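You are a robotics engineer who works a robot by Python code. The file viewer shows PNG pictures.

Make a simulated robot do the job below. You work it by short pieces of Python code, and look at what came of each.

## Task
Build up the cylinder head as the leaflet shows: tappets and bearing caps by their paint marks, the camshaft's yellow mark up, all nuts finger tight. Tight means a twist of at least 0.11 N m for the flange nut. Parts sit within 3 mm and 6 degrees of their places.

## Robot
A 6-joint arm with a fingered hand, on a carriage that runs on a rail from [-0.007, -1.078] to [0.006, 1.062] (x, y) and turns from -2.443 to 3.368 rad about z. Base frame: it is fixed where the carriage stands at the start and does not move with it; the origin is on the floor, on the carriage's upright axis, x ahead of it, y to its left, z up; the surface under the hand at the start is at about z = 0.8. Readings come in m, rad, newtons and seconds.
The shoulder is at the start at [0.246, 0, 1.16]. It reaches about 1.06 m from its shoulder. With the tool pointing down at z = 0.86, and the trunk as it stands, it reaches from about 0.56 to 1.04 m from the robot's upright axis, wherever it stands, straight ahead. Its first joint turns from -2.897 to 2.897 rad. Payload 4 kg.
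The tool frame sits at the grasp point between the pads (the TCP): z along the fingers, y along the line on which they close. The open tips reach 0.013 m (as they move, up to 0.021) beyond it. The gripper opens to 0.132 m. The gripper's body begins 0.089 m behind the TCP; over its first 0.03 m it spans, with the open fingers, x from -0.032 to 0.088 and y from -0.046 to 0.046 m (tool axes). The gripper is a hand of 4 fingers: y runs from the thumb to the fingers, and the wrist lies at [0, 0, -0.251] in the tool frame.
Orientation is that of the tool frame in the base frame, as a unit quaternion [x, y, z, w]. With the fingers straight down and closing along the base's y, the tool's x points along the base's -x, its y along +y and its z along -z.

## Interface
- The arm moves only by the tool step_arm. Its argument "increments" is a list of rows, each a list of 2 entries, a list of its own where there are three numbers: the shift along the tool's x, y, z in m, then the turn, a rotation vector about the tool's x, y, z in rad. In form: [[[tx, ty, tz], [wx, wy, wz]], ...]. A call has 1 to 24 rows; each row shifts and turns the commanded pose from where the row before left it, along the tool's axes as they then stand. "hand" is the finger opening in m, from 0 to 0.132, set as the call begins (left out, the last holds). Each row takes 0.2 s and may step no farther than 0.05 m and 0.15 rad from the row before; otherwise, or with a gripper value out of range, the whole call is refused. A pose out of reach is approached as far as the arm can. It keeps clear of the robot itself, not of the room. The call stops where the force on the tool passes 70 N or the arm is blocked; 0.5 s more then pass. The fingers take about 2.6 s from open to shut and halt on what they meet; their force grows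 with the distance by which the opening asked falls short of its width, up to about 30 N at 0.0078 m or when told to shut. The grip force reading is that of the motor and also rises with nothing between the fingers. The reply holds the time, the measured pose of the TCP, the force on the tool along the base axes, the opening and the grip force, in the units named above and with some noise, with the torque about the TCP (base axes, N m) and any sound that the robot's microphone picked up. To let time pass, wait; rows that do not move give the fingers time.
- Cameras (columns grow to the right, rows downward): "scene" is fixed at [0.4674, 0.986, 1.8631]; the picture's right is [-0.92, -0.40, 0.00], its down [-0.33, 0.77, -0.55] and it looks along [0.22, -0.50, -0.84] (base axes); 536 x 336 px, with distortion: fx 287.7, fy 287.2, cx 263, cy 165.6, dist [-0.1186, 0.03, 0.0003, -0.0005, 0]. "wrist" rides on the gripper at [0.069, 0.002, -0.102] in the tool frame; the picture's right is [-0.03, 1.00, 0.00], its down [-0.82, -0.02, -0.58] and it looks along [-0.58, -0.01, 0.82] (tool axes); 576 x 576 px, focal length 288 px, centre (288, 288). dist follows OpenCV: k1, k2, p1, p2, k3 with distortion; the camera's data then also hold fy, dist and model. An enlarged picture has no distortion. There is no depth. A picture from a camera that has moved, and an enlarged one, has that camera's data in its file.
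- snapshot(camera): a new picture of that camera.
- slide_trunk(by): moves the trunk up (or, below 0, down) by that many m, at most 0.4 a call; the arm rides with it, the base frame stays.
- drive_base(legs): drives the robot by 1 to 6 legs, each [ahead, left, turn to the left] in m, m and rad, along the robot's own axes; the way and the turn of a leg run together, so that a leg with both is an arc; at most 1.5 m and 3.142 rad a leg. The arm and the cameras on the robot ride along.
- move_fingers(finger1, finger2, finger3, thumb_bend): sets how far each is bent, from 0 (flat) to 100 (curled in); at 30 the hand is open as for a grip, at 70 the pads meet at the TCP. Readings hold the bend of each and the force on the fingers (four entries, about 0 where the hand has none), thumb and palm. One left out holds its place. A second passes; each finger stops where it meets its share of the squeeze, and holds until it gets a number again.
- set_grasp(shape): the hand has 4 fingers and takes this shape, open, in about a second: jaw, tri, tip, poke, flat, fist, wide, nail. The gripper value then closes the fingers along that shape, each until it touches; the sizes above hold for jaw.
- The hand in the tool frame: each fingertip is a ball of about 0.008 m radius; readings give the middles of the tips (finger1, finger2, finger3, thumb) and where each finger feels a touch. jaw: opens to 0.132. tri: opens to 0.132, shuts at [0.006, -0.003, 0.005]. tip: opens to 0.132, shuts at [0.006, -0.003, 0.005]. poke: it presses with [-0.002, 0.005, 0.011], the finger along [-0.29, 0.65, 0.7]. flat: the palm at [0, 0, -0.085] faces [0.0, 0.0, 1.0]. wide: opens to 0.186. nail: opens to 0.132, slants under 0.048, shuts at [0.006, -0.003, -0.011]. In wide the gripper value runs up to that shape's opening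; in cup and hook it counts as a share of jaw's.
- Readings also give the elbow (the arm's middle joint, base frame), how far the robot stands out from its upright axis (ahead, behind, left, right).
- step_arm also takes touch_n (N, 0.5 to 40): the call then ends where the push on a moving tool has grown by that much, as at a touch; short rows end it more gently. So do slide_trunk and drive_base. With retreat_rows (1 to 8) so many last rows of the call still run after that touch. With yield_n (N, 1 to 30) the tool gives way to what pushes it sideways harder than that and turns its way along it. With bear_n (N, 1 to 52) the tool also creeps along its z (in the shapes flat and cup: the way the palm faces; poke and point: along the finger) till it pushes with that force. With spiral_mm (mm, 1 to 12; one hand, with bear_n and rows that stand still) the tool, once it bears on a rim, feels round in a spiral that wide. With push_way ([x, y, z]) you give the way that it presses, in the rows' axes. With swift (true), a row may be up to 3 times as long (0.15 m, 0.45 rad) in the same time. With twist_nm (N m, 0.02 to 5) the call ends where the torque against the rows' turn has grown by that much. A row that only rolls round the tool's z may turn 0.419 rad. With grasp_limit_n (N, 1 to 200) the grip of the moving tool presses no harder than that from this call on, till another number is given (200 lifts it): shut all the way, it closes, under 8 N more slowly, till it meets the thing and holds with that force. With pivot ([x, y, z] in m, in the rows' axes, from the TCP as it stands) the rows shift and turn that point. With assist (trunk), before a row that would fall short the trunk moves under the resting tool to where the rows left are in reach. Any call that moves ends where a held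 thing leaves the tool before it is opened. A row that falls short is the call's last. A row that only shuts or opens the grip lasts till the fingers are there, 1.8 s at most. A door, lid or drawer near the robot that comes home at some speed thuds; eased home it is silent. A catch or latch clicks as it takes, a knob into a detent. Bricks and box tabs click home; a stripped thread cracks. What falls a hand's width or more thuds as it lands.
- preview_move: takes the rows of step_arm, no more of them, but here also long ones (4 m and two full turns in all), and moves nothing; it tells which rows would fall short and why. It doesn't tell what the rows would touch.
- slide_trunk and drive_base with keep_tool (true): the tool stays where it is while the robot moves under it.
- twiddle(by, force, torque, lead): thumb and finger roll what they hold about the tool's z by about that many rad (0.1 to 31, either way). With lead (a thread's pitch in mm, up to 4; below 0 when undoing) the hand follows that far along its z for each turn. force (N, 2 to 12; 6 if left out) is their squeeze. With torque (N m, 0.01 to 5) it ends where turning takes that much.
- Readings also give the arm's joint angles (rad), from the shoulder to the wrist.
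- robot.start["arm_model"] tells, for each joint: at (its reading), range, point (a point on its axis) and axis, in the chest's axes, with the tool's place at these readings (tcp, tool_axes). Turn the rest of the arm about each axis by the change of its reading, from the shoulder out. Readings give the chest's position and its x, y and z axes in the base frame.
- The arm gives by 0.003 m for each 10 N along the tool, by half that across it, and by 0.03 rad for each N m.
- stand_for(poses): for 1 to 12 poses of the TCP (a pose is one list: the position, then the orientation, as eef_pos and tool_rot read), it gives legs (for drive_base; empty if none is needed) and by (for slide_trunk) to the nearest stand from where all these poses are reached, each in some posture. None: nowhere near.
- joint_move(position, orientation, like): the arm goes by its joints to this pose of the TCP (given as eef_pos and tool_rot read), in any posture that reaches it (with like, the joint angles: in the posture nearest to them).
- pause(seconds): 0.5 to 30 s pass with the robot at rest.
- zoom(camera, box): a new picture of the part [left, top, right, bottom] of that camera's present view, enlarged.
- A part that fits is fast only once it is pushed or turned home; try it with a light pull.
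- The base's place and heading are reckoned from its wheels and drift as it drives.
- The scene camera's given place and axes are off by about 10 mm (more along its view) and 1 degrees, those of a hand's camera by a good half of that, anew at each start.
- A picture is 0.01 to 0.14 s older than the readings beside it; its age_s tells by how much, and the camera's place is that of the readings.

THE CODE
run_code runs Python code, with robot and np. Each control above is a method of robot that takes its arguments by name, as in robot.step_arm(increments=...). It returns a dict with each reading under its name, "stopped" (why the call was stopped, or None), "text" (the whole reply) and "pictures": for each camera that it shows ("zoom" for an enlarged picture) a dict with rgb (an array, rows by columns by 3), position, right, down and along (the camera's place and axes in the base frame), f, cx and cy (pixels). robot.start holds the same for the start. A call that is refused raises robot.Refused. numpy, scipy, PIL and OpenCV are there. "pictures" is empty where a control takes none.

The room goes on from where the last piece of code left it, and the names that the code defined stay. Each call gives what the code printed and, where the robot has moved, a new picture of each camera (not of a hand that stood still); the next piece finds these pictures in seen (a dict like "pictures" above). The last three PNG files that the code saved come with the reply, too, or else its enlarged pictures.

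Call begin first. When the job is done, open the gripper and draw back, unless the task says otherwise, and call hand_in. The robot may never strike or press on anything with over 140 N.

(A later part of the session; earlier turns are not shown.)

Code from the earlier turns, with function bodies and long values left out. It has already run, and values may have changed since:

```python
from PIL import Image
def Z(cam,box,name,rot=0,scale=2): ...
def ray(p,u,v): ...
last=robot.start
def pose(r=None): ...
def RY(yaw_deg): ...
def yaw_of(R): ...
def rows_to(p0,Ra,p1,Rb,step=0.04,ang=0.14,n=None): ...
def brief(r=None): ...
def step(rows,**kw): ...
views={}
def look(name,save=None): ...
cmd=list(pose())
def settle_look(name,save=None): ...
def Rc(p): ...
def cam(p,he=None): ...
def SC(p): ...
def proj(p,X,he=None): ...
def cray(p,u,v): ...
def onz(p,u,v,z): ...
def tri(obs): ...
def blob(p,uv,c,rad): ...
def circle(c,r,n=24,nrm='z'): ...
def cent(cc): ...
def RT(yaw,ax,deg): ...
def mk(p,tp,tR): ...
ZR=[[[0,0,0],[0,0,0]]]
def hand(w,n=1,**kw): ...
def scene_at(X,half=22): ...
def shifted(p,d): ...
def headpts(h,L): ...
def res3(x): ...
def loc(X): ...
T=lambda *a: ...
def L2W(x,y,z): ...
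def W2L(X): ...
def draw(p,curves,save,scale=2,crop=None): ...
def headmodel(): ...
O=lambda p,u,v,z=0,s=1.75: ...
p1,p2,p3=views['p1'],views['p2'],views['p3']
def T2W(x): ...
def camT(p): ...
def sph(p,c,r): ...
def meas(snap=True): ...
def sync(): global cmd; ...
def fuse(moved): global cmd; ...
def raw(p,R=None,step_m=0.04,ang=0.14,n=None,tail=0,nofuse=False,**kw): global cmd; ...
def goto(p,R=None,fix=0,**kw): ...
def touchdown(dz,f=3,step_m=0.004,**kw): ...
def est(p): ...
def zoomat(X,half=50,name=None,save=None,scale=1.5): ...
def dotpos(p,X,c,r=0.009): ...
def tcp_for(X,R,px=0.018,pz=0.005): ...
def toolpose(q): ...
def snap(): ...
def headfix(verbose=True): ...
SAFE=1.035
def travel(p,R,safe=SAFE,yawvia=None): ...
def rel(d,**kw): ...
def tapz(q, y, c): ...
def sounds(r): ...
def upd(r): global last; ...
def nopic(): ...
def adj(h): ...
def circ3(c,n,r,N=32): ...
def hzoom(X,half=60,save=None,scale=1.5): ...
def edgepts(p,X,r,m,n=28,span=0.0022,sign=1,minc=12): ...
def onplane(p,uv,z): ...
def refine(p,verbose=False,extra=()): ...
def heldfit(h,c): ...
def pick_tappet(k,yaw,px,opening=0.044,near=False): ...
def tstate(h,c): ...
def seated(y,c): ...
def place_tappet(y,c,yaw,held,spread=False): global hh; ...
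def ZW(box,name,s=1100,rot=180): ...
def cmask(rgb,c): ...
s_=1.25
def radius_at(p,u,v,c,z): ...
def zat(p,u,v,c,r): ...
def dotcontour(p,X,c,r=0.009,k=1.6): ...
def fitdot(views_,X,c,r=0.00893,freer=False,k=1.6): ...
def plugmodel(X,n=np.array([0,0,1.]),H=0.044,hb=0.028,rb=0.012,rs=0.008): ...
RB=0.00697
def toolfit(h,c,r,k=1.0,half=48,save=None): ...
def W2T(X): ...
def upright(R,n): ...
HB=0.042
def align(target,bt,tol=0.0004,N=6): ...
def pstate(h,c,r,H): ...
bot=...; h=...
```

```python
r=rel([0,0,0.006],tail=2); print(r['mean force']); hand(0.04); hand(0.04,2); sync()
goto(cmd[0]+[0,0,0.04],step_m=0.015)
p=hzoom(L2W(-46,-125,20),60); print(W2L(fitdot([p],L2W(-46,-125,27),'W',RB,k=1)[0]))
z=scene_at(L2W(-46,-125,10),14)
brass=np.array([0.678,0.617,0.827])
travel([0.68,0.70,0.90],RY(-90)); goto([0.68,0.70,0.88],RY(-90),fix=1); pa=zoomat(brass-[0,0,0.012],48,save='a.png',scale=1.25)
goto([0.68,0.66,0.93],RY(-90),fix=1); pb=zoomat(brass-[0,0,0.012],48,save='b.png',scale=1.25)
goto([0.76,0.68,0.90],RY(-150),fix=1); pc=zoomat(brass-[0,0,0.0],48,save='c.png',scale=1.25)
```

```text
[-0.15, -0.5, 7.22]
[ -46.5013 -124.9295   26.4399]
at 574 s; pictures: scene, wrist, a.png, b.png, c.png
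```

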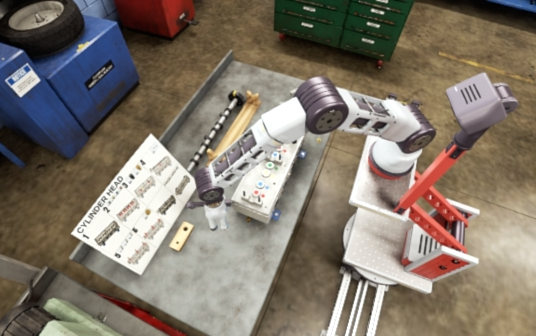

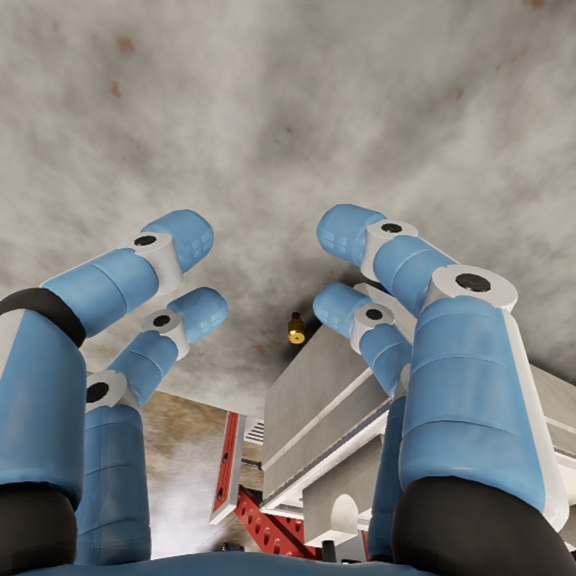

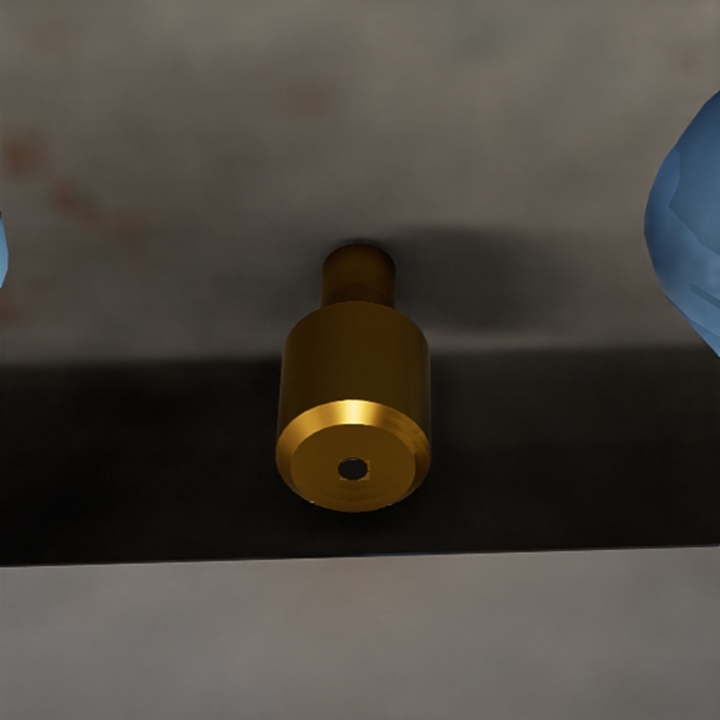

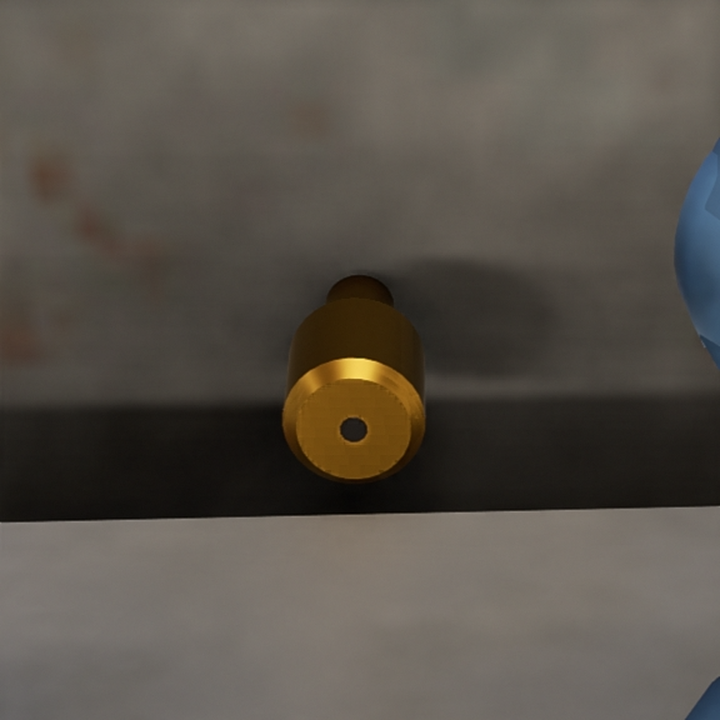

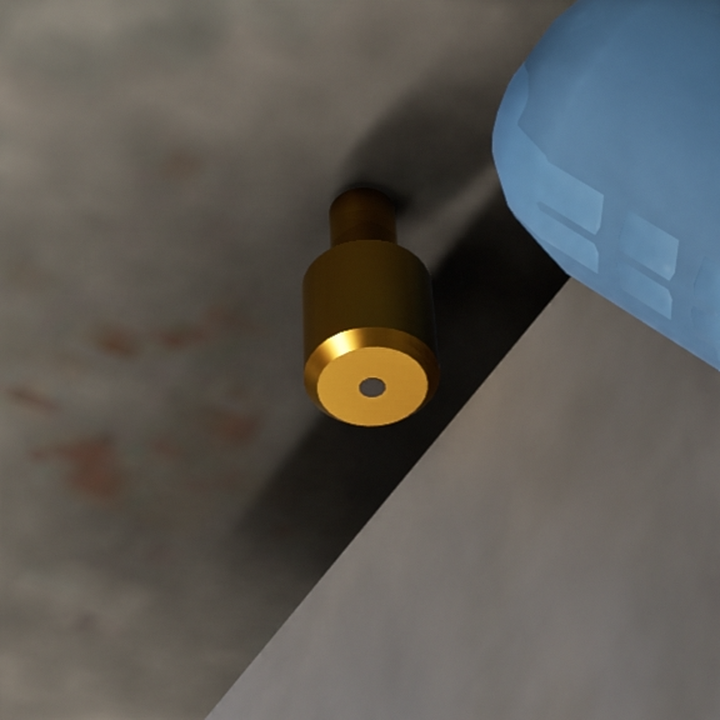

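```python
goto([0.72,0.70,0.92],RY(-90))
ob=[(pa,352.5/s_,468/s_),(pb,354/s_,429.5/s_),(pc,372.5/s_,387/s_)]
brass=tri(ob);print(brass,W2L(brass),[proj(p,brass)[0]*s_ for p,_,_ in ob])
print('top r',radius_at(pb,296,428,brass,brass[2]),radius_at(pb,411,430,brass,brass[2]),'body',radius_at(pb,282,418,brass,brass[2]-.0015),radius_at(pb,426,422,brass,brass[2]-.0015),'hole',radius_at(pb,340,429,brass,brass[2]),radius_at(pb,368,429,brass,brass[2]))
print('shoulder',zat(pa,358,302,brass,7.5),zat(pc,366,240,brass,7.5),'stem',radius_at(pa,322,272,brass,0.802),radius_at(pa,396,272,brass,0.802),'bottom',zat(pa,359,243,brass,3.6),zat(pc,364,187,brass,3.6))
for z in(0.815,0.82,0.825,0.83): print(z,[W2L(onz(p,u/s_,v/s_,z))[1].round(1) for p,u,v in[(pa,360,556),(pb,360,514),(pc,400,481)]])
print('top edge',W2L(tri([(p1,325/2,203/2),(p3,360/2,672/2)])),W2L(tri([(p1,404/2,572/2),(p3,659/2,666/2)])))
nopic()
```

```text
[0.6775 0.6158 0.8293] [  3.0366 227.8763 -90.1914] [array([352.6113, 470.9067]), array([352.9298, 433.8698]), array([368.2213, 381.7383])]
top r 5.958650095085224 6.08686372186815 body 7.512957770480002 7.662583794966259 hole 1.4562721699635979 1.6855454793919538
shoulder 0.8132999999999975 0.8145999999999973 stem 4.24910629486531 4.422925432462942 bottom 0.799299999999999 0.8006999999999989
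0.815 [np.float64(200.4), np.float64(209.4), np.float64(208.2)]
0.82 [np.float64(205.8), np.float64(212.4), np.float64(211.3)]
0.825 [np.float64(211.3), np.float64(215.5), np.float64(214.3)]
0.83 [np.float64(216.7), np.float64(218.5), np.float64(217.3)]
top edge [-72.4555 219.7377   3.6413] [ 73.5462 217.2442   2.6193]
at 576 s; pictures: scene, wrist, n.png
```

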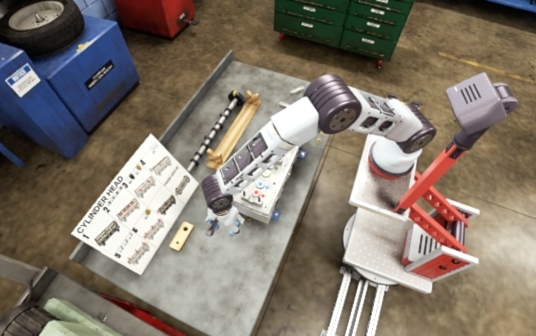

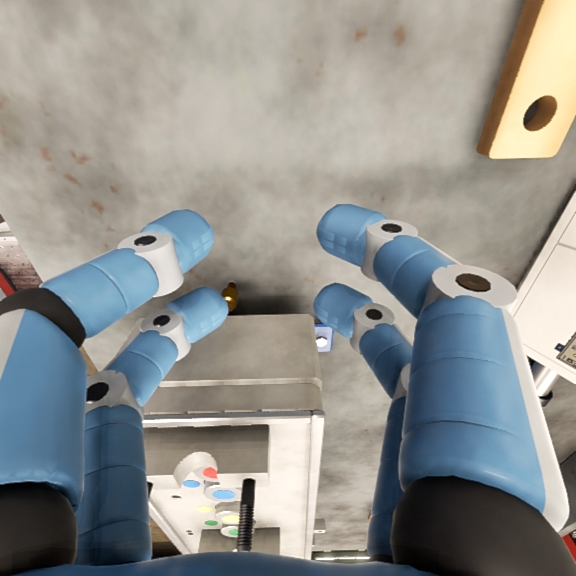

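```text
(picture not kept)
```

```python
def mf(**kw):
    return upd(robot.move_fingers(**kw))
goto([0.735,0.72,0.90],RY(-90.3))
mf(finger1=5,thumb_bend=5,finger2=63,finger3=63); mf(finger1=5,thumb_bend=5); r=mf(finger2=63,finger3=63); print(r['fingertips'],r['bend'])
Rt=RT(-90.3,'y',-25); FAR=np.array([-0.018,0,0.005])
goto(np.array([0.738,0.66,0.86])-Rt.apply(FAR),Rt); goto(np.array([0.738,0.635,0.8225])-Rt.apply(FAR),Rt,step_m=0.01,touch_n=3); goto(np.array([0.738,0.628,0.8225])-Rt.apply(FAR),Rt,step_m=0.005,touch_n=3); brief()
r=rel([0,-0.02,0],step_m=0.001,touch_n=2.5); brief(); print(r['finger forces'],r.get('touch')); print('tip',T2W(FAR),W2L(T2W(FAR)))
r=rel([0,-0.002,0],step_m=0.001,tail=2); brief(); print(r['finger forces'],r.get('touch'),r['mean force']);print(W2L(meas()[0]+Rt.apply(FAR)))
z=scene_at(T2W(FAR),20); Image.fromarray(z['rgb']).save('c.png')
rel([0,0.02,0.0]); sync()
```

```text
[[0.018, 0.099, -0.0098], [-0.0178, 0.0199, 0.005], [-0.0182, -0.0207, 0.0045], [0.0181, -0.1018, -0.0106]] [5.0, 63.0, 63.0, 21.0]
p [0.7369 0.6472 0.8191] yaw -90.6 z [-0.002 -0.42  -0.908] F [0.4, -0.9, -0.2] T [0.03, -0.01, 0.01] w 0.1845 g 0.1 stop None
p [0.738  0.6308 0.8203] yaw -90.6 z [-0.001 -0.421 -0.907] F [-2.2, 2.5, -1.7] T [-0.02, -0.04, -0.09] w 0.1845 g 0.9 stop stopped in row 20: the force on the tool changed by as much as was asked; the commanded pose now lies on the row's line, as far along as the tool got
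[0.1, 0.0, 2.1, 0.0, 0.0, 0.0] [None, None, [-0.0245, -0.0239, -0.0005], None]
tip [0.7387 0.6119 0.8231] [ 64.2516 224.2498 -96.4505]
p [0.7378 0.6295 0.8184] yaw -90.2 z [-0.002 -0.421 -0.907] F [1.8, 3.6, -4.1] T [0.03, -0.06, -0.06] w 0.1845 g 2.6 stop None
[0.1, 0.0, 4.7, 0.1, 0.0, 0.0] [None, None, [-0.0239, -0.0241, 0.0003], None] [0.76, 4.12, -1.26]
[ 63.7529 223.3785 -97.3781]
at 591 s; pictures: scene, wrist, c.png
```

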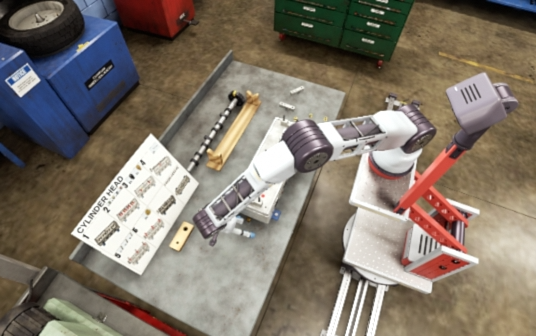

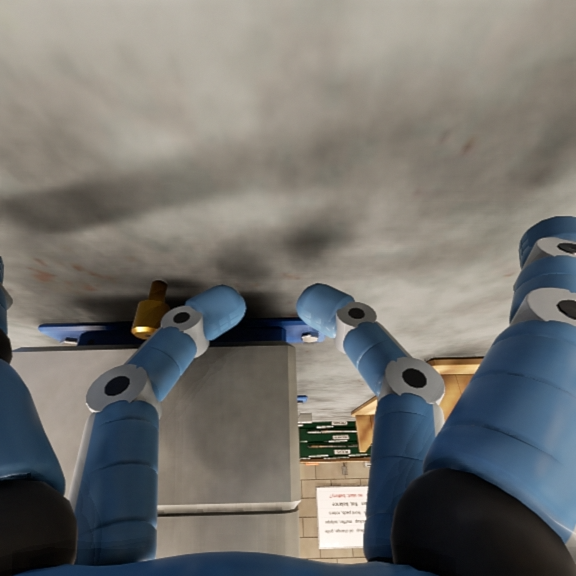

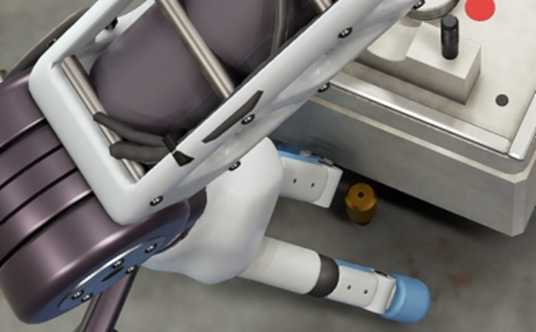

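```python
for (p,u,v),(uw,vw) in zip(ob,[(360,556),(360,514),(400,481)]):
    print(W2L(onz(p,u,v,0.829))[:2],W2L(onz(p,uw/s_,vw/s_,0.831))[1])
brass[2]=0.829
goto(np.array([0.738,0.66,0.835])-Rt.apply(FAR),Rt); goto(np.array([brass[0],0.66,0.835])-Rt.apply(FAR),Rt); goto(np.array([brass[0],0.640,0.823])-Rt.apply(FAR),Rt,fix=2)
def brassmodel(X,n=np.array([0,0,1.])):
    return [circ3(X,n,0.006),circ3(X,n,0.0015),circ3(X-0.0015*n,n,0.0075),circ3(X-0.016*n,n,0.0075),circ3(X-0.028*n,n,0.004)]
p=zoomat(brass-[0,0,0.01],48); draw(p,brassmodel(brass)+[sph(p,T2W(t),0.008) for t in last['fingertips'][1:3]],'a.png',1.5); print(last['fingertips'])
```

```text
[  3.021  227.9294] 217.82177742343467
[  3.1555 228.2063] 219.10457176822504
[  2.2745 226.8816] 217.87168032202382
[[0.018, 0.099, -0.0098], [-0.0178, 0.0199, 0.005], [-0.0185, -0.02, 0.0051], [0.0181, -0.1018, -0.0106]]
at 594 s; pictures: scene, wrist, a.png
```

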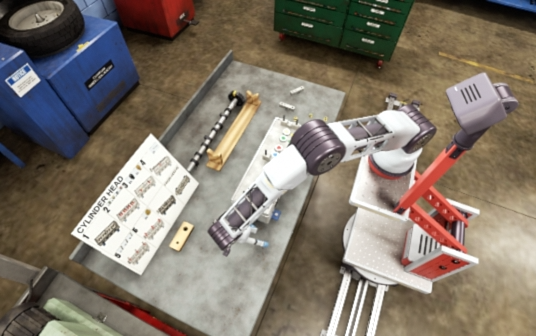

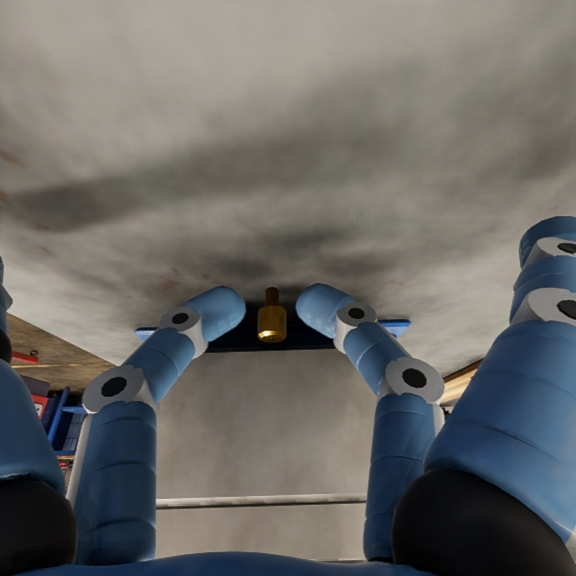

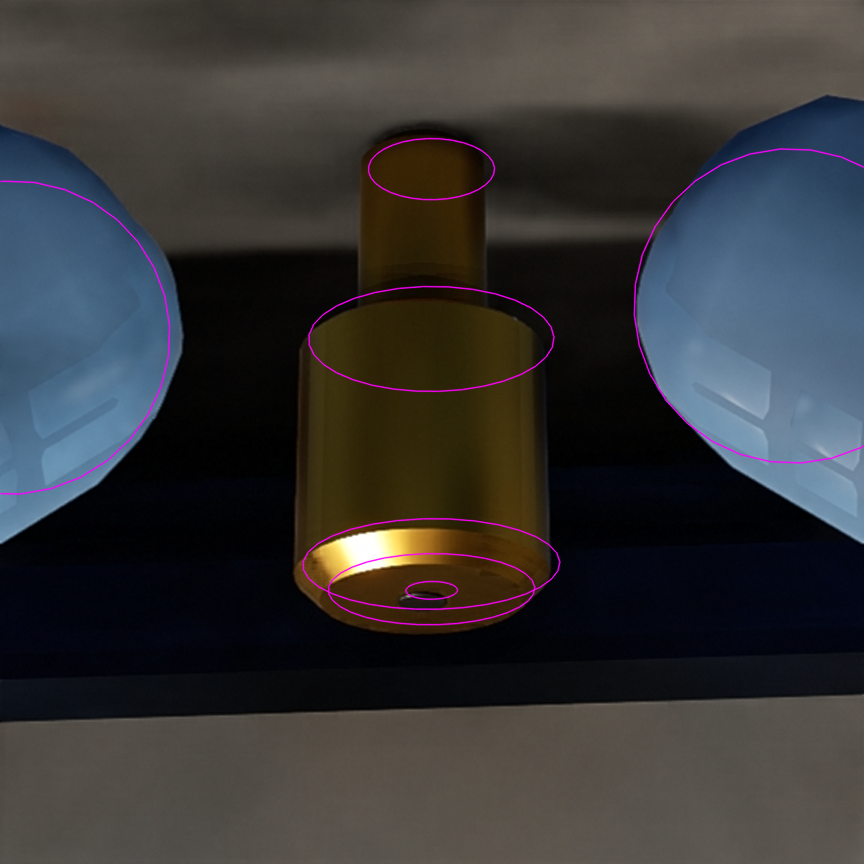

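```python
upd(robot.step_arm(increments=ZR,grasp_limit_n=6)); print(last['shape'])
tgt=np.array([0.6768,0.6162,0.8222])
r=raw(tgt+[0,0.004,0]-Rt.apply(FAR),Rt,step_m=0.004,touch_n=2.5); r=raw(tgt-Rt.apply(FAR),Rt,step_m=0.002,touch_n=2.5,tail=1); brief(); print(T2W(FAR))
mf(finger2=64.5,finger3=64.5); print(last['fingertips'][1:3],last['finger forces'])
p=zoomat(brass-[0,0,0.01],48); draw(p,brassmodel(brass+[-0.0006,0,0])+[sph(p,T2W(t),0.008) for t in last['fingertips'][1:3]],'a.png',1.25);
```

```text
fingers
p [0.6779 0.6347 0.8174] yaw -89.9 z [-0.004 -0.424 -0.906] F [0.1, 0.5, 0.6] T [0.01, 0.01, 0.01] w 0.1858 g 0.0 stop None
[0.6771 0.6161 0.8219]
[[-0.0181, 0.0181, 0.0059], [-0.0182, -0.0182, 0.0048]] [0.1, 0.0, 0.0, 0.0, 0.0, 0.1]
at 598 s; pictures: scene, wrist, a.png
```

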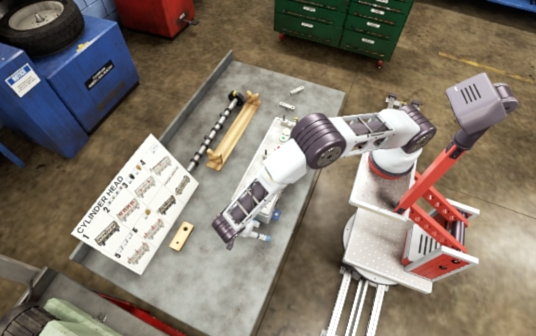

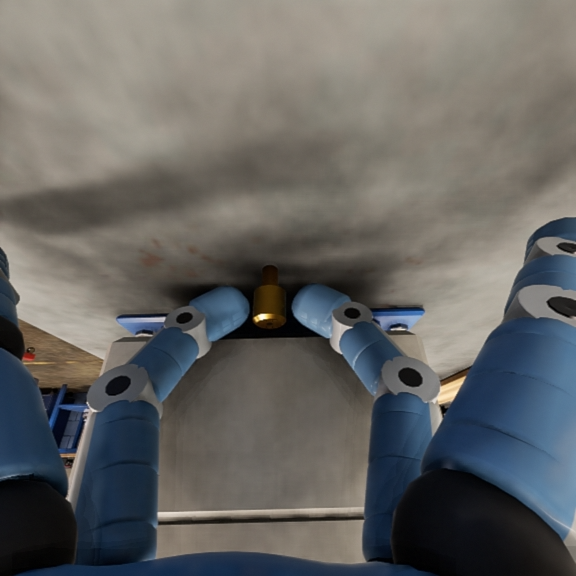

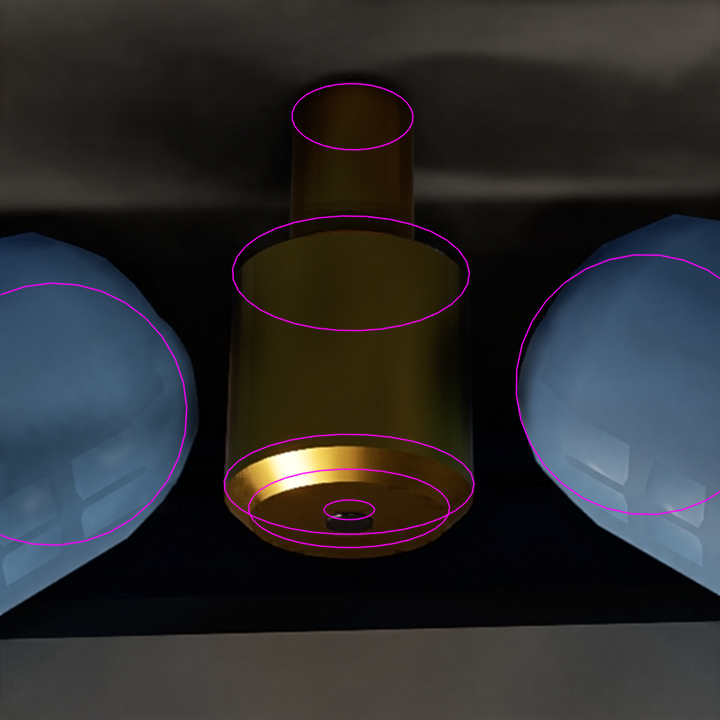

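```python
for b in (65.5,66.5,67.5,69,73):
    mf(finger2=b,finger3=b); print(b,last['fingertips'][1:3],last['finger forces'],last.get('touch'))
p=zoomat(brass-[0,0,0.01],48); draw(p,brassmodel(brass+[-0.0006,0,0.001]),'a.png',1);
```

```text
65.5 [[-0.0176, 0.0165, 0.0051], [-0.0175, -0.0161, 0.005]] [0.0, 0.0, 0.0, 0.1, 0.1, 0.0] None
66.5 [[-0.0176, 0.0149, 0.005], [-0.018, -0.0145, 0.0047]] [0.1, 0.3, 0.2, 0.0, 0.0, 0.0] None
67.5 [[-0.0185, 0.0146, 0.0061], [-0.0175, -0.0141, 0.0062]] [0.0, 1.7, 1.8, 0.1, 0.0, 0.0] [None, [-0.0191, 0.0078, 0.0057], [-0.0191, -0.0071, 0.0061], None]
69 [[-0.0186, 0.0144, 0.0072], [-0.0181, -0.0133, 0.006]] [0.0, 2.4, 2.3, 0.0, 0.0, 0.0] [None, [-0.0198, 0.0083, 0.007], [-0.0198, -0.0073, 0.007], None]
73 [[-0.0186, 0.0144, 0.0072], [-0.0181, -0.0133, 0.006]] [0.0, 2.3, 2.3, 0.1, 0.0, 0.1] [None, [-0.0187, 0.0086, 0.0067], [-0.0183, -0.0076, 0.0072], None]
at 604 s; pictures: scene, wrist, a.png
```

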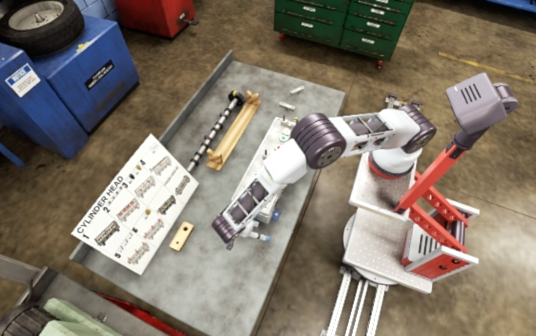

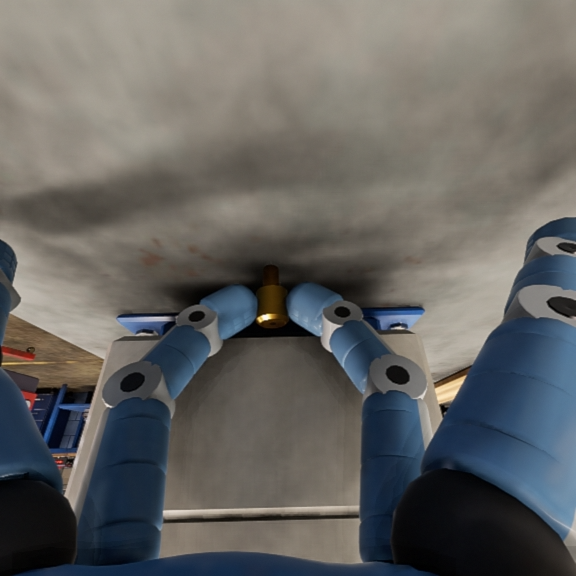

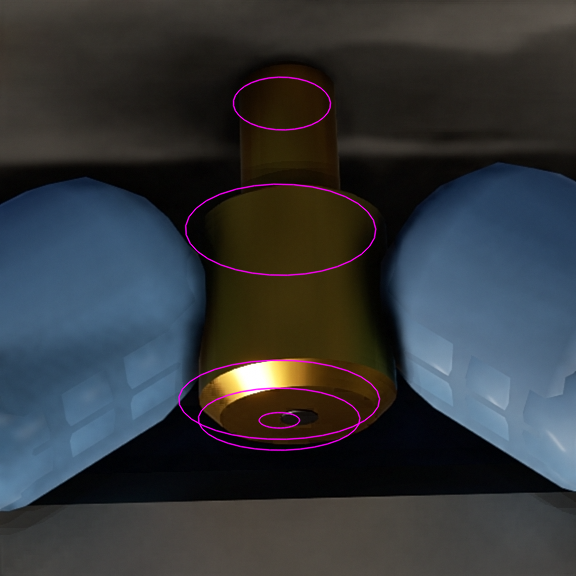

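```python
upd(robot.step_arm(increments=ZR,grasp_limit_n=16)); mf(finger2=78,finger3=78); print(last['fingertips'][1:3],last['finger forces'],last.get('touch'))
rel([0,0.002,0.002],step_m=0.002); rel([0,0.02,0.015],step_m=0.005); brief(); print(last['finger forces'])
fuse(0.02)
Xb=T2W(FAR)+[0,0,0.008]
p=zoomat(Xb-[0,0,0.012],48); draw(p,brassmodel(Xb),'a.png',1.25); views['bh']=p
z=scene_at(Xb,14); Image.fromarray(z['rgb']).save('c.png')
```

```text
[[-0.018, 0.0138, 0.0063], [-0.0181, -0.0133, 0.006]] [0.0, 5.3, 5.4, 0.0, 0.0, 0.1] [None, [-0.0191, 0.0083, 0.0055], [-0.0188, -0.0068, 0.0057], None]
p [0.6775 0.6585 0.8353] yaw -89.9 z [-0.004 -0.424 -0.906] F [0.6, -0.2, 0.2] T [-0.02, 0.0, 0.01] w 0.1857 g 5.5 stop None
[0.1, 5.3, 5.2, 0.1, 0.0, 0.0]
at 607 s; pictures: scene, wrist, a.png, c.png
```

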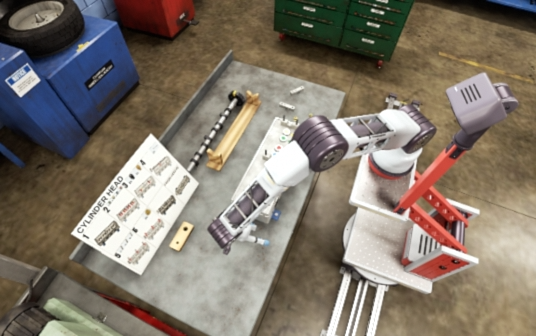

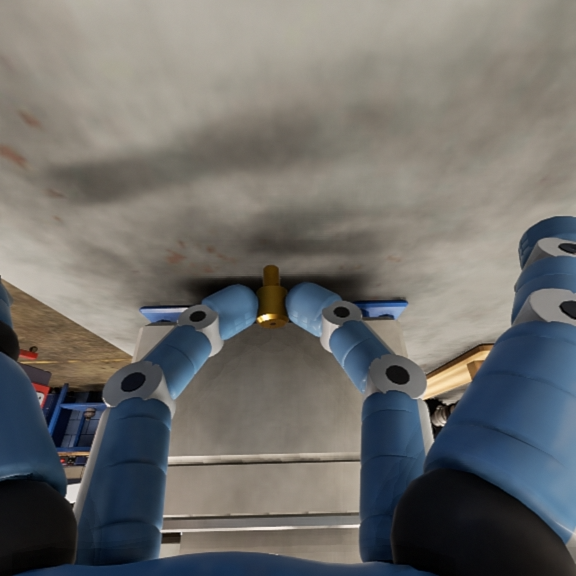

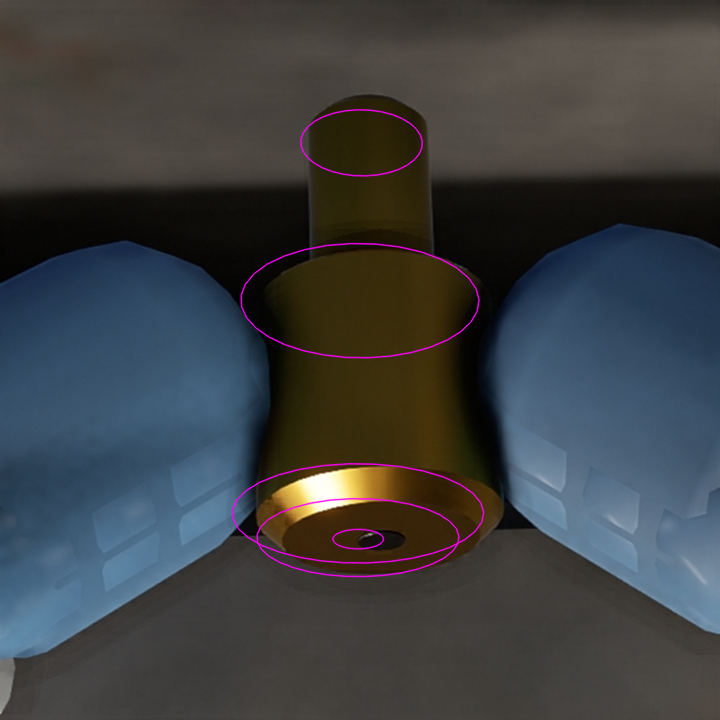

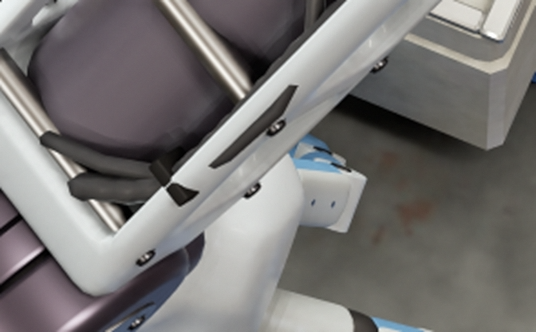

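```python
top=W2T(Xb+[0.0014,-0.001,-0.0003]); bt=W2T(Xb+[0.0004,-0.001,-0.030]); n=(top-bt)/np.linalg.norm(top-bt)
hole=L2W(-46,92,0); R=upright(RT(0,'y',-25),n)
goto(cmd[0]+[0,0.03,0.02]); goto([cmd[0][0],cmd[0][1],1.04])
goto(hole+[0,0,0.105]-R.apply(bt),R,ang=0.1); brief()
goto(hole+[0,0,0.03]-R.apply(bt),R,step_m=0.02,touch_n=5)
goto(hole+[0,0,0.005]-R.apply(bt),R,step_m=0.01,touch_n=5); brief(); print(last['finger forces'])
e,q=align(hole,bt); tp,tR=toolpose(q)
p=shifted(zoomat(hole+[0,0,0.015],48),q['d']); draw(p,brassmodel(tp+tR.apply(top),tR.apply(n))+[(circle(hole,0.005),(0,255,0)),(circle(tp+tR.apply(bt),0.003),(255,255,0))],'a.png',1.5);
```

```text
p [0.6069 0.4795 1.0422] yaw -0.9 z [ 0.424  0.026 -0.905] F [-0.9, 1.1, 0.2] T [0.01, 0.0, 0.02] w 0.1857 g 4.6 stop None
p [0.6084 0.4785 0.9436] yaw -1.1 z [ 0.42   0.031 -0.907] F [0.1, 0.0, -0.9] T [0.04, 0.02, -0.02] w 0.1857 g 5.3 stop None
[0.0, 5.1, 5.0, 0.1, 0.0, 0.1]
dots [(3, 27), (4, 26), (5, 24), (6, 25), (7, 14)] [ 0.7222 -0.5564 -0.2038  3.1252  0.3002 -0.3648] 0.4752624883000069
 at [-45.1385  91.4857   4.7939]
 at [-46.1492  91.1652   4.9096]
 at [-45.8072  91.9778   4.9674]
at 619 s; pictures: scene, wrist, a.png
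```

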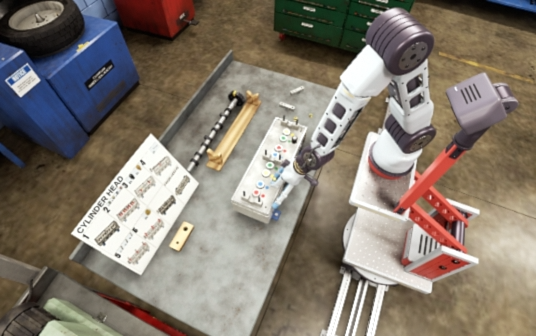

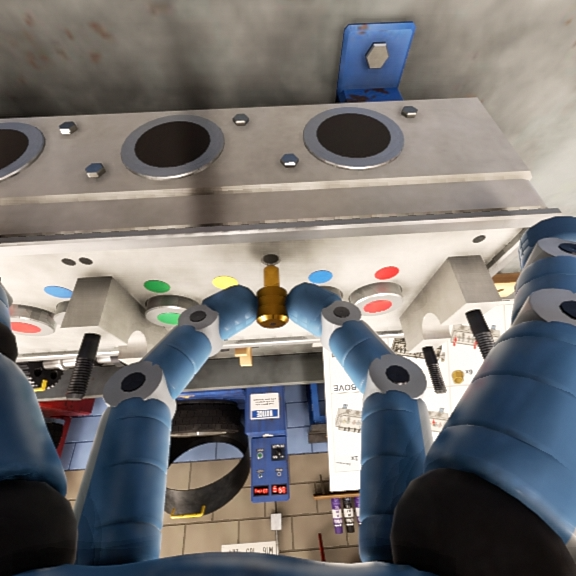

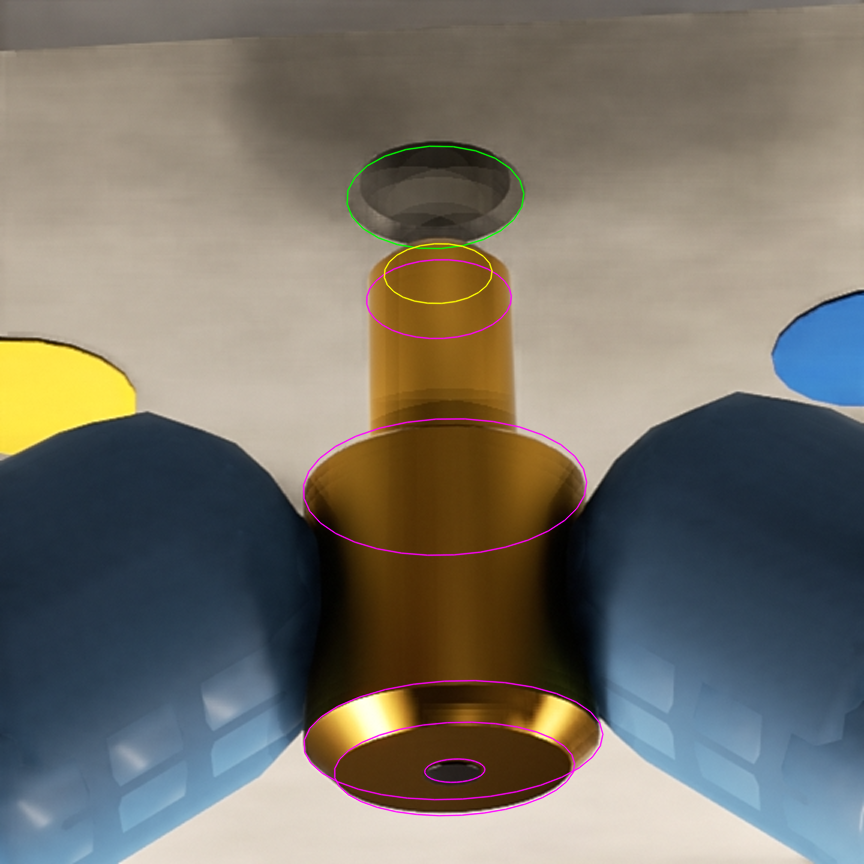

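```python
r=rel([0,0,-0.009],touch_n=2.5,step_m=0.001,tail=2); brief(); print(r.get('mean force'),r['finger forces'])
tp,tR,q=headfix(False); print(W2L(tp+tR.apply(bt)))
p=shifted(zoomat(hole+[0,0,0.010],48),q['d']); draw(p,brassmodel(tp+tR.apply(top),tR.apply(n))+[(circle(hole,0.005),(0,255,0))],'a.png',1.25);
```

```text
p [0.6085 0.4796 0.9361] yaw -1.2 z [ 0.422  0.033 -0.906] F [0.4, -0.2, 2.5] T [0.01, -0.03, 0.0] w 0.1857 g 5.1 stop None
[-0.21, -0.23, 1.8] [0.0, 5.2, 5.5, 0.1, 0.1, 0.1]
[-45.7438  91.9674  -3.8777]
at 622 s; pictures: scene, wrist, a.png
```

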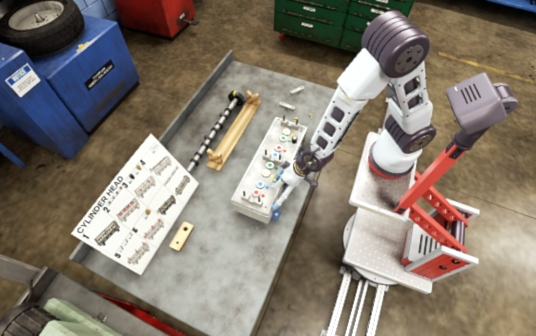

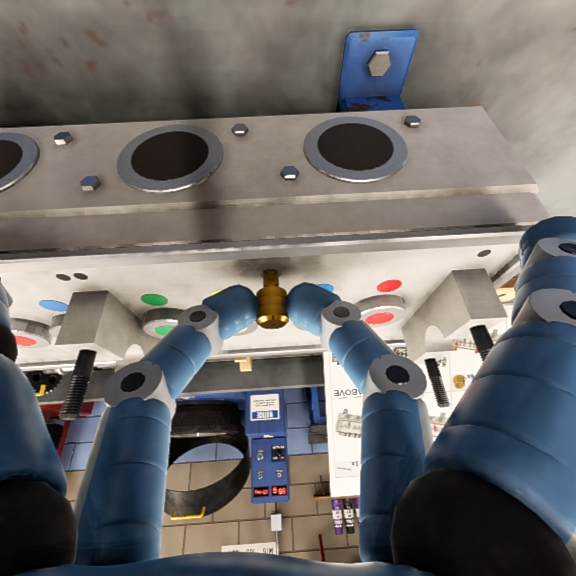

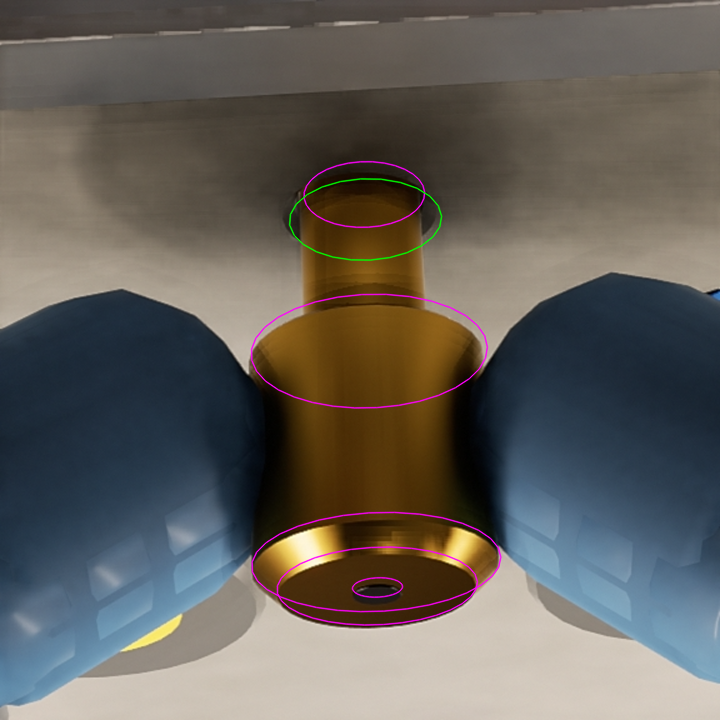

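```python
upd(robot.step_arm(increments=ZR,grasp_limit_n=30)); mf(finger2=80,finger3=80); print(last['finger forces'])
for k in range(3):
    r=rel([0,0,-0.002],touch_n=4,step_m=0.001,tail=2); tp,tR,q=headfix(False); print(W2L(tp+tR.apply(bt)),r.get('mean force'),r['finger forces'],r.get('touch'))
    if r['stopped'] or r['mean force'][2]>5: break
p=shifted(zoomat(hole+[0,0,0.010],48),q['d']); draw(p,brassmodel(tp+tR.apply(top),tR.apply(n))+[(circle(hole,0.005),(0,255,0))],'a.png',1.25);
```

```text
[0.0, 8.9, 9.4, 0.1, 0.2, 0.0]
[-46.4695  92.2378  -4.8749] [-0.07, -0.28, 2.28] [0.0, 9.4, 9.5, 0.0, 0.0, 0.0] [None, [-0.0188, 0.0078, 0.0061], [-0.019, -0.0066, 0.0063], None]
[-45.9508  91.7097  -7.8542] [0.13, 0.02, 1.71] [0.0, 9.4, 9.5, 0.0, 0.0, 0.1] [None, [-0.0188, 0.0077, 0.0056], [-0.0193, -0.0069, 0.0066], None]
[-45.8028  91.6733  -9.6464] [0.65, -0.51, 3.81] [0.0, 9.7, 9.7, 0.0, 0.0, 0.0] [None, [-0.0187, 0.008, 0.0065], [-0.0191, -0.0068, 0.0062], None]
at 627 s; pictures: scene, wrist, a.png
```

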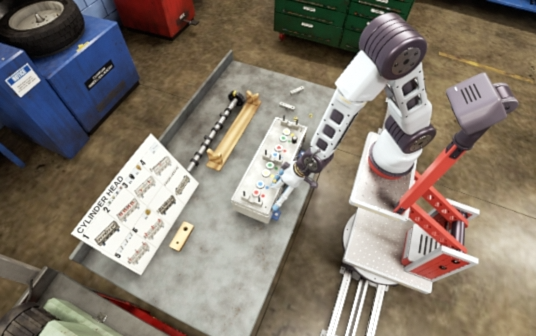

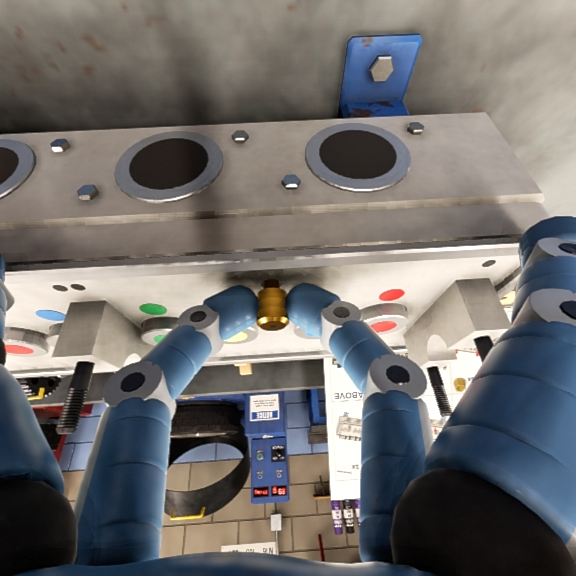

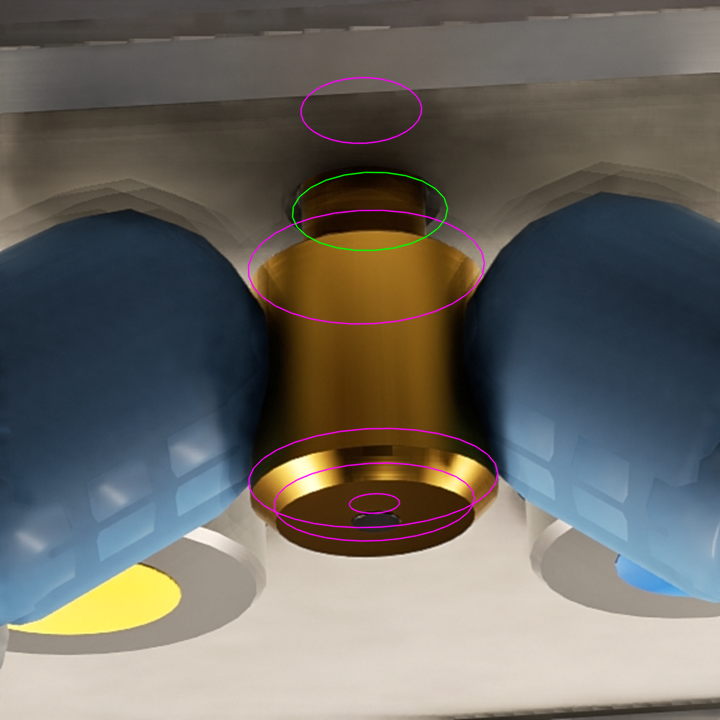

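```python
for k in range(5):
    r=rel([0,0,-0.002],touch_n=6,step_m=0.001,tail=2); tp,tR,q=headfix(False); print(W2L(tp+tR.apply(bt)),r.get('mean force'),r['finger forces'],r.get('touch'))
    if r['stopped'] or r['mean force'][2]>11: break
p=shifted(zoomat(hole+[0,0,0.010],48),q['d']); draw(p,[(c,(0,255,0)) for c in brassmodel(hole+[0,0,0.015])[:3]],'a.png',1.25);
```

```text
no dots
[-46.2656  92.6363 -11.9684] [0.34, -0.29, 5.77] [0.1, 9.9, 10.1, 0.0, 0.0, 0.0] [None, [-0.0186, 0.0073, 0.0058], [-0.0191, -0.0071, 0.006], None]
no dots
[-46.2656  92.6363 -13.9684] [0.4, -0.25, 7.74] [0.1, 10.2, 10.7, 0.0, 0.0, 0.0] [None, [-0.0191, 0.0081, 0.0067], [-0.0201, -0.0065, 0.0057], None]
no dots
[-46.2656  92.6363 -15.9684] [0.12, -1.12, 10.54] [0.0, 10.5, 12.9, 0.0, 0.0, 0.1] [None, [-0.0182, 0.0074, 0.0048], [-0.0179, -0.0069, 0.0061], None]
no dots
[-46.2656  92.6363 -17.9684] [0.62, -2.12, 14.28] [0.0, 9.7, 16.7, 0.0, 0.1, 0.0] [None, [-0.0188, 0.008, 0.0047], [-0.0161, -0.0086, 0.0076], None]
Traceback (most recent call last):
  File "code63", line 5, in <module>
    p=shifted(zoomat(hole+[0,0,0.010],48),q['d']); draw(p,[(c,(0,255,0)) for c in brassmodel(hole+[0,0,0.015])[:3]],'a.png',1.25);
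                                          ~^^^^^
KeyError: 'd'
at 632 s; pictures: scene, wrist, 1023_zoom.png
```

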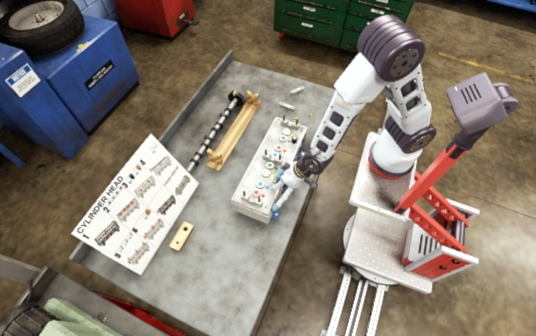

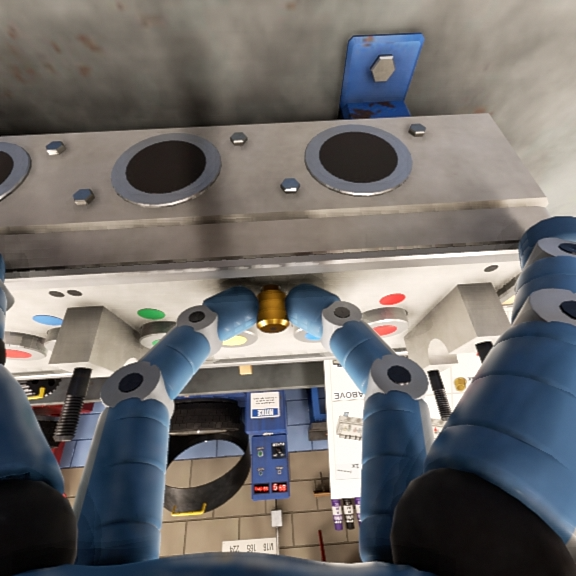

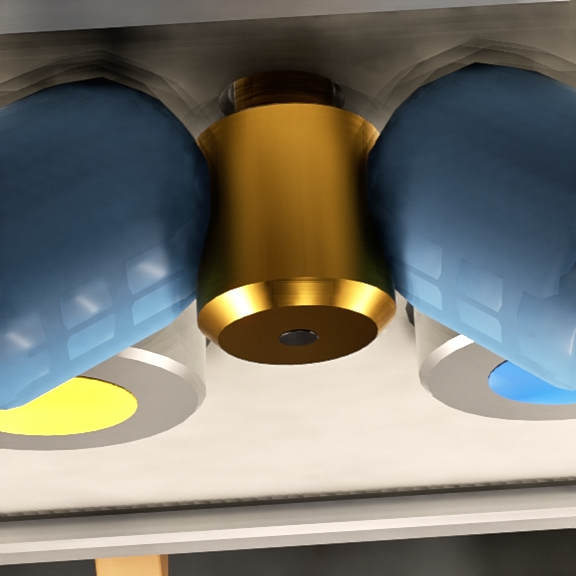

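```python
r=rel([0,0,0.005],tail=2); print(r['mean force'])
mf(finger2=62,finger3=62); print(last['finger forces']); sync()
goto(cmd[0]+[0,0,0.03],step_m=0.01); goto(cmd[0]+[0,0,0.075])
hand(0.06,grasp_limit_n=200); goto([cmd[0][0]+0.02,cmd[0][1],SAFE],RY(0)); travel(tcp_for(hole+[0,0,0.06],RY(-180)),RY(-180))
p=hzoom(hole+[0,0,0.012],48); draw(p,[(c,(0,255,0)) for c in brassmodel(hole+[0,0,0.020])[:3]],'a.png',1); print(last['shape'])
```

```text
[0.07, -0.73, 4.99]
[0.0, 0.1, 10.9, 0.1, 0.1, 0.0]
jaw
at 646 s; pictures: scene, wrist, a.png
```

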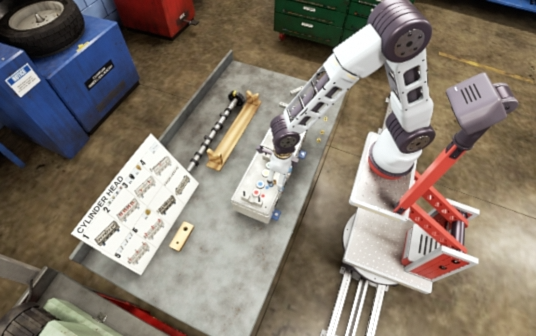

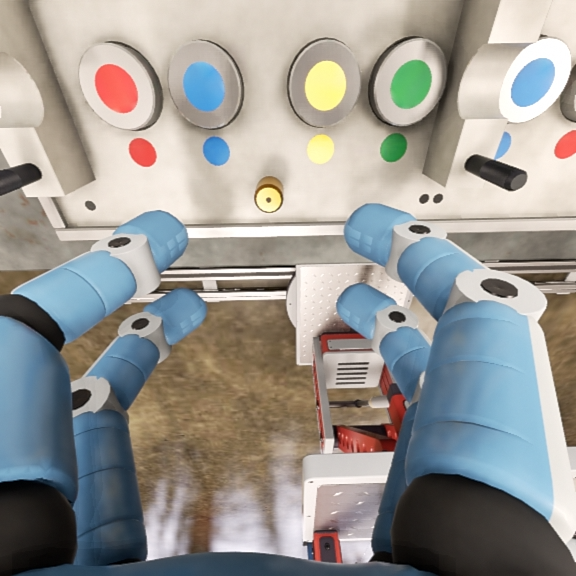

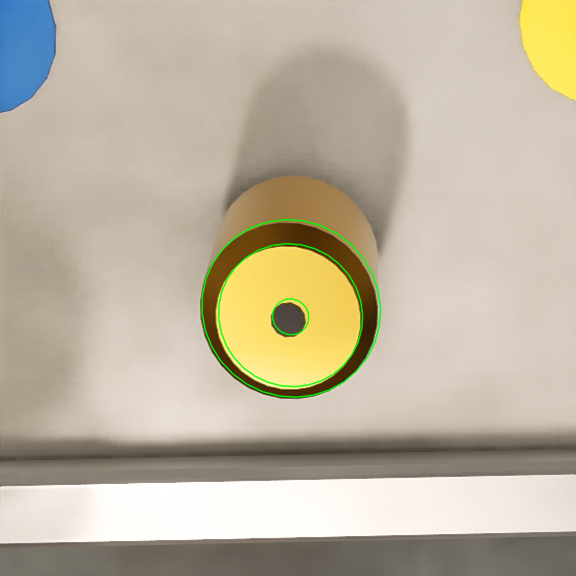

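```python
hand(0.0,grasp_limit_n=15); r=hand(0.0,2); print(r['fingertips'])
R=RY(-180); tipb=np.array([0.018,0.0005,0.012])
goto(hole+[0,0,0.028]-R.apply(tipb),R,step_m=0.01,touch_n=4); e,q=align(hole,tipb,0.0006,3)
r=rel([0,0,-0.012],touch_n=3,step_m=0.001); tp,tR,q=headfix(False); print(W2L(tp+tR.apply(tipb)),r['stopped'],r.get('touch'))
for k in range(9):
    r=rel([0,0,-0.002],step_m=0.001,tail=2); tp,tR,q=headfix(False); print(W2L(tp+tR.apply(tipb)),r['mean force'],r['fingertips'][0],r['fingertips'][3],r.get('touch'))
    if r['mean force'][2]>24: break
nopic()
```

```text
[[0.0188, 0.0064, 0.0049], [-0.0186, 0.0076, 0.0043], [-0.0184, -0.0043, 0.0048], [0.0181, -0.0041, 0.0052]]
dots [(4, 28), (5, 25), (6, 28), (7, 28)] [ 0.3341  0.2939  0.0995  0.1884 -0.1515  2.1617] 0.18985376205772883
 at [-45.4887  92.6152  27.8784]
 at [-45.5498  92.5741  27.5671]
 at [-45.5564  92.567   27.5818]
[-45.8611  91.6252  22.7111] stopped in row 8: the force on the tool changed by as much as was asked; the commanded pose now lies on the row's line, as far along as the tool got None
[-45.627   91.5655  22.5372] [-0.85, -0.52, 5.82] [0.0188, 0.0064, 0.0049] [0.0181, -0.0041, 0.0052] None
[-45.1668  91.6221  22.1729] [-1.31, -1.23, 10.17] [0.0188, 0.0064, 0.0049] [0.0181, -0.0041, 0.0052] None
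   >> ['heard: snap']
[-45.2435  91.6185  19.8188] [-1.14, -0.77, 7.19] [0.0188, 0.0064, 0.0049] [0.0181, -0.0041, 0.0052] None
[-45.2643  91.5015  18.3411] [-1.44, -1.23, 10.29] [0.0188, 0.0064, 0.0049] [0.0181, -0.0041, 0.0052] None
[-45.3225  91.5841  18.1157] [-2.69, -1.02, 16.03] [0.0188, 0.0064, 0.0049] [0.0181, -0.0041, 0.0052] None
[-45.2971  91.7872  17.9294] [-3.05, -1.39, 21.45] [0.0188, 0.0064, 0.0049] [0.0188, -0.0028, 0.0052] None
[-45.2765  91.8974  17.8305] [-3.11, -1.84, 23.85] [0.0188, 0.0064, 0.0049] [0.0181, -0.0028, 0.0037] None
[-47.7676  90.3552   6.724 ] [-4.47, -1.89, 29.46] [0.0176, 0.0073, 0.0043] [0.0181, -0.0028, 0.0037] None
at 662 s; pictures: scene, wrist, n.png
```

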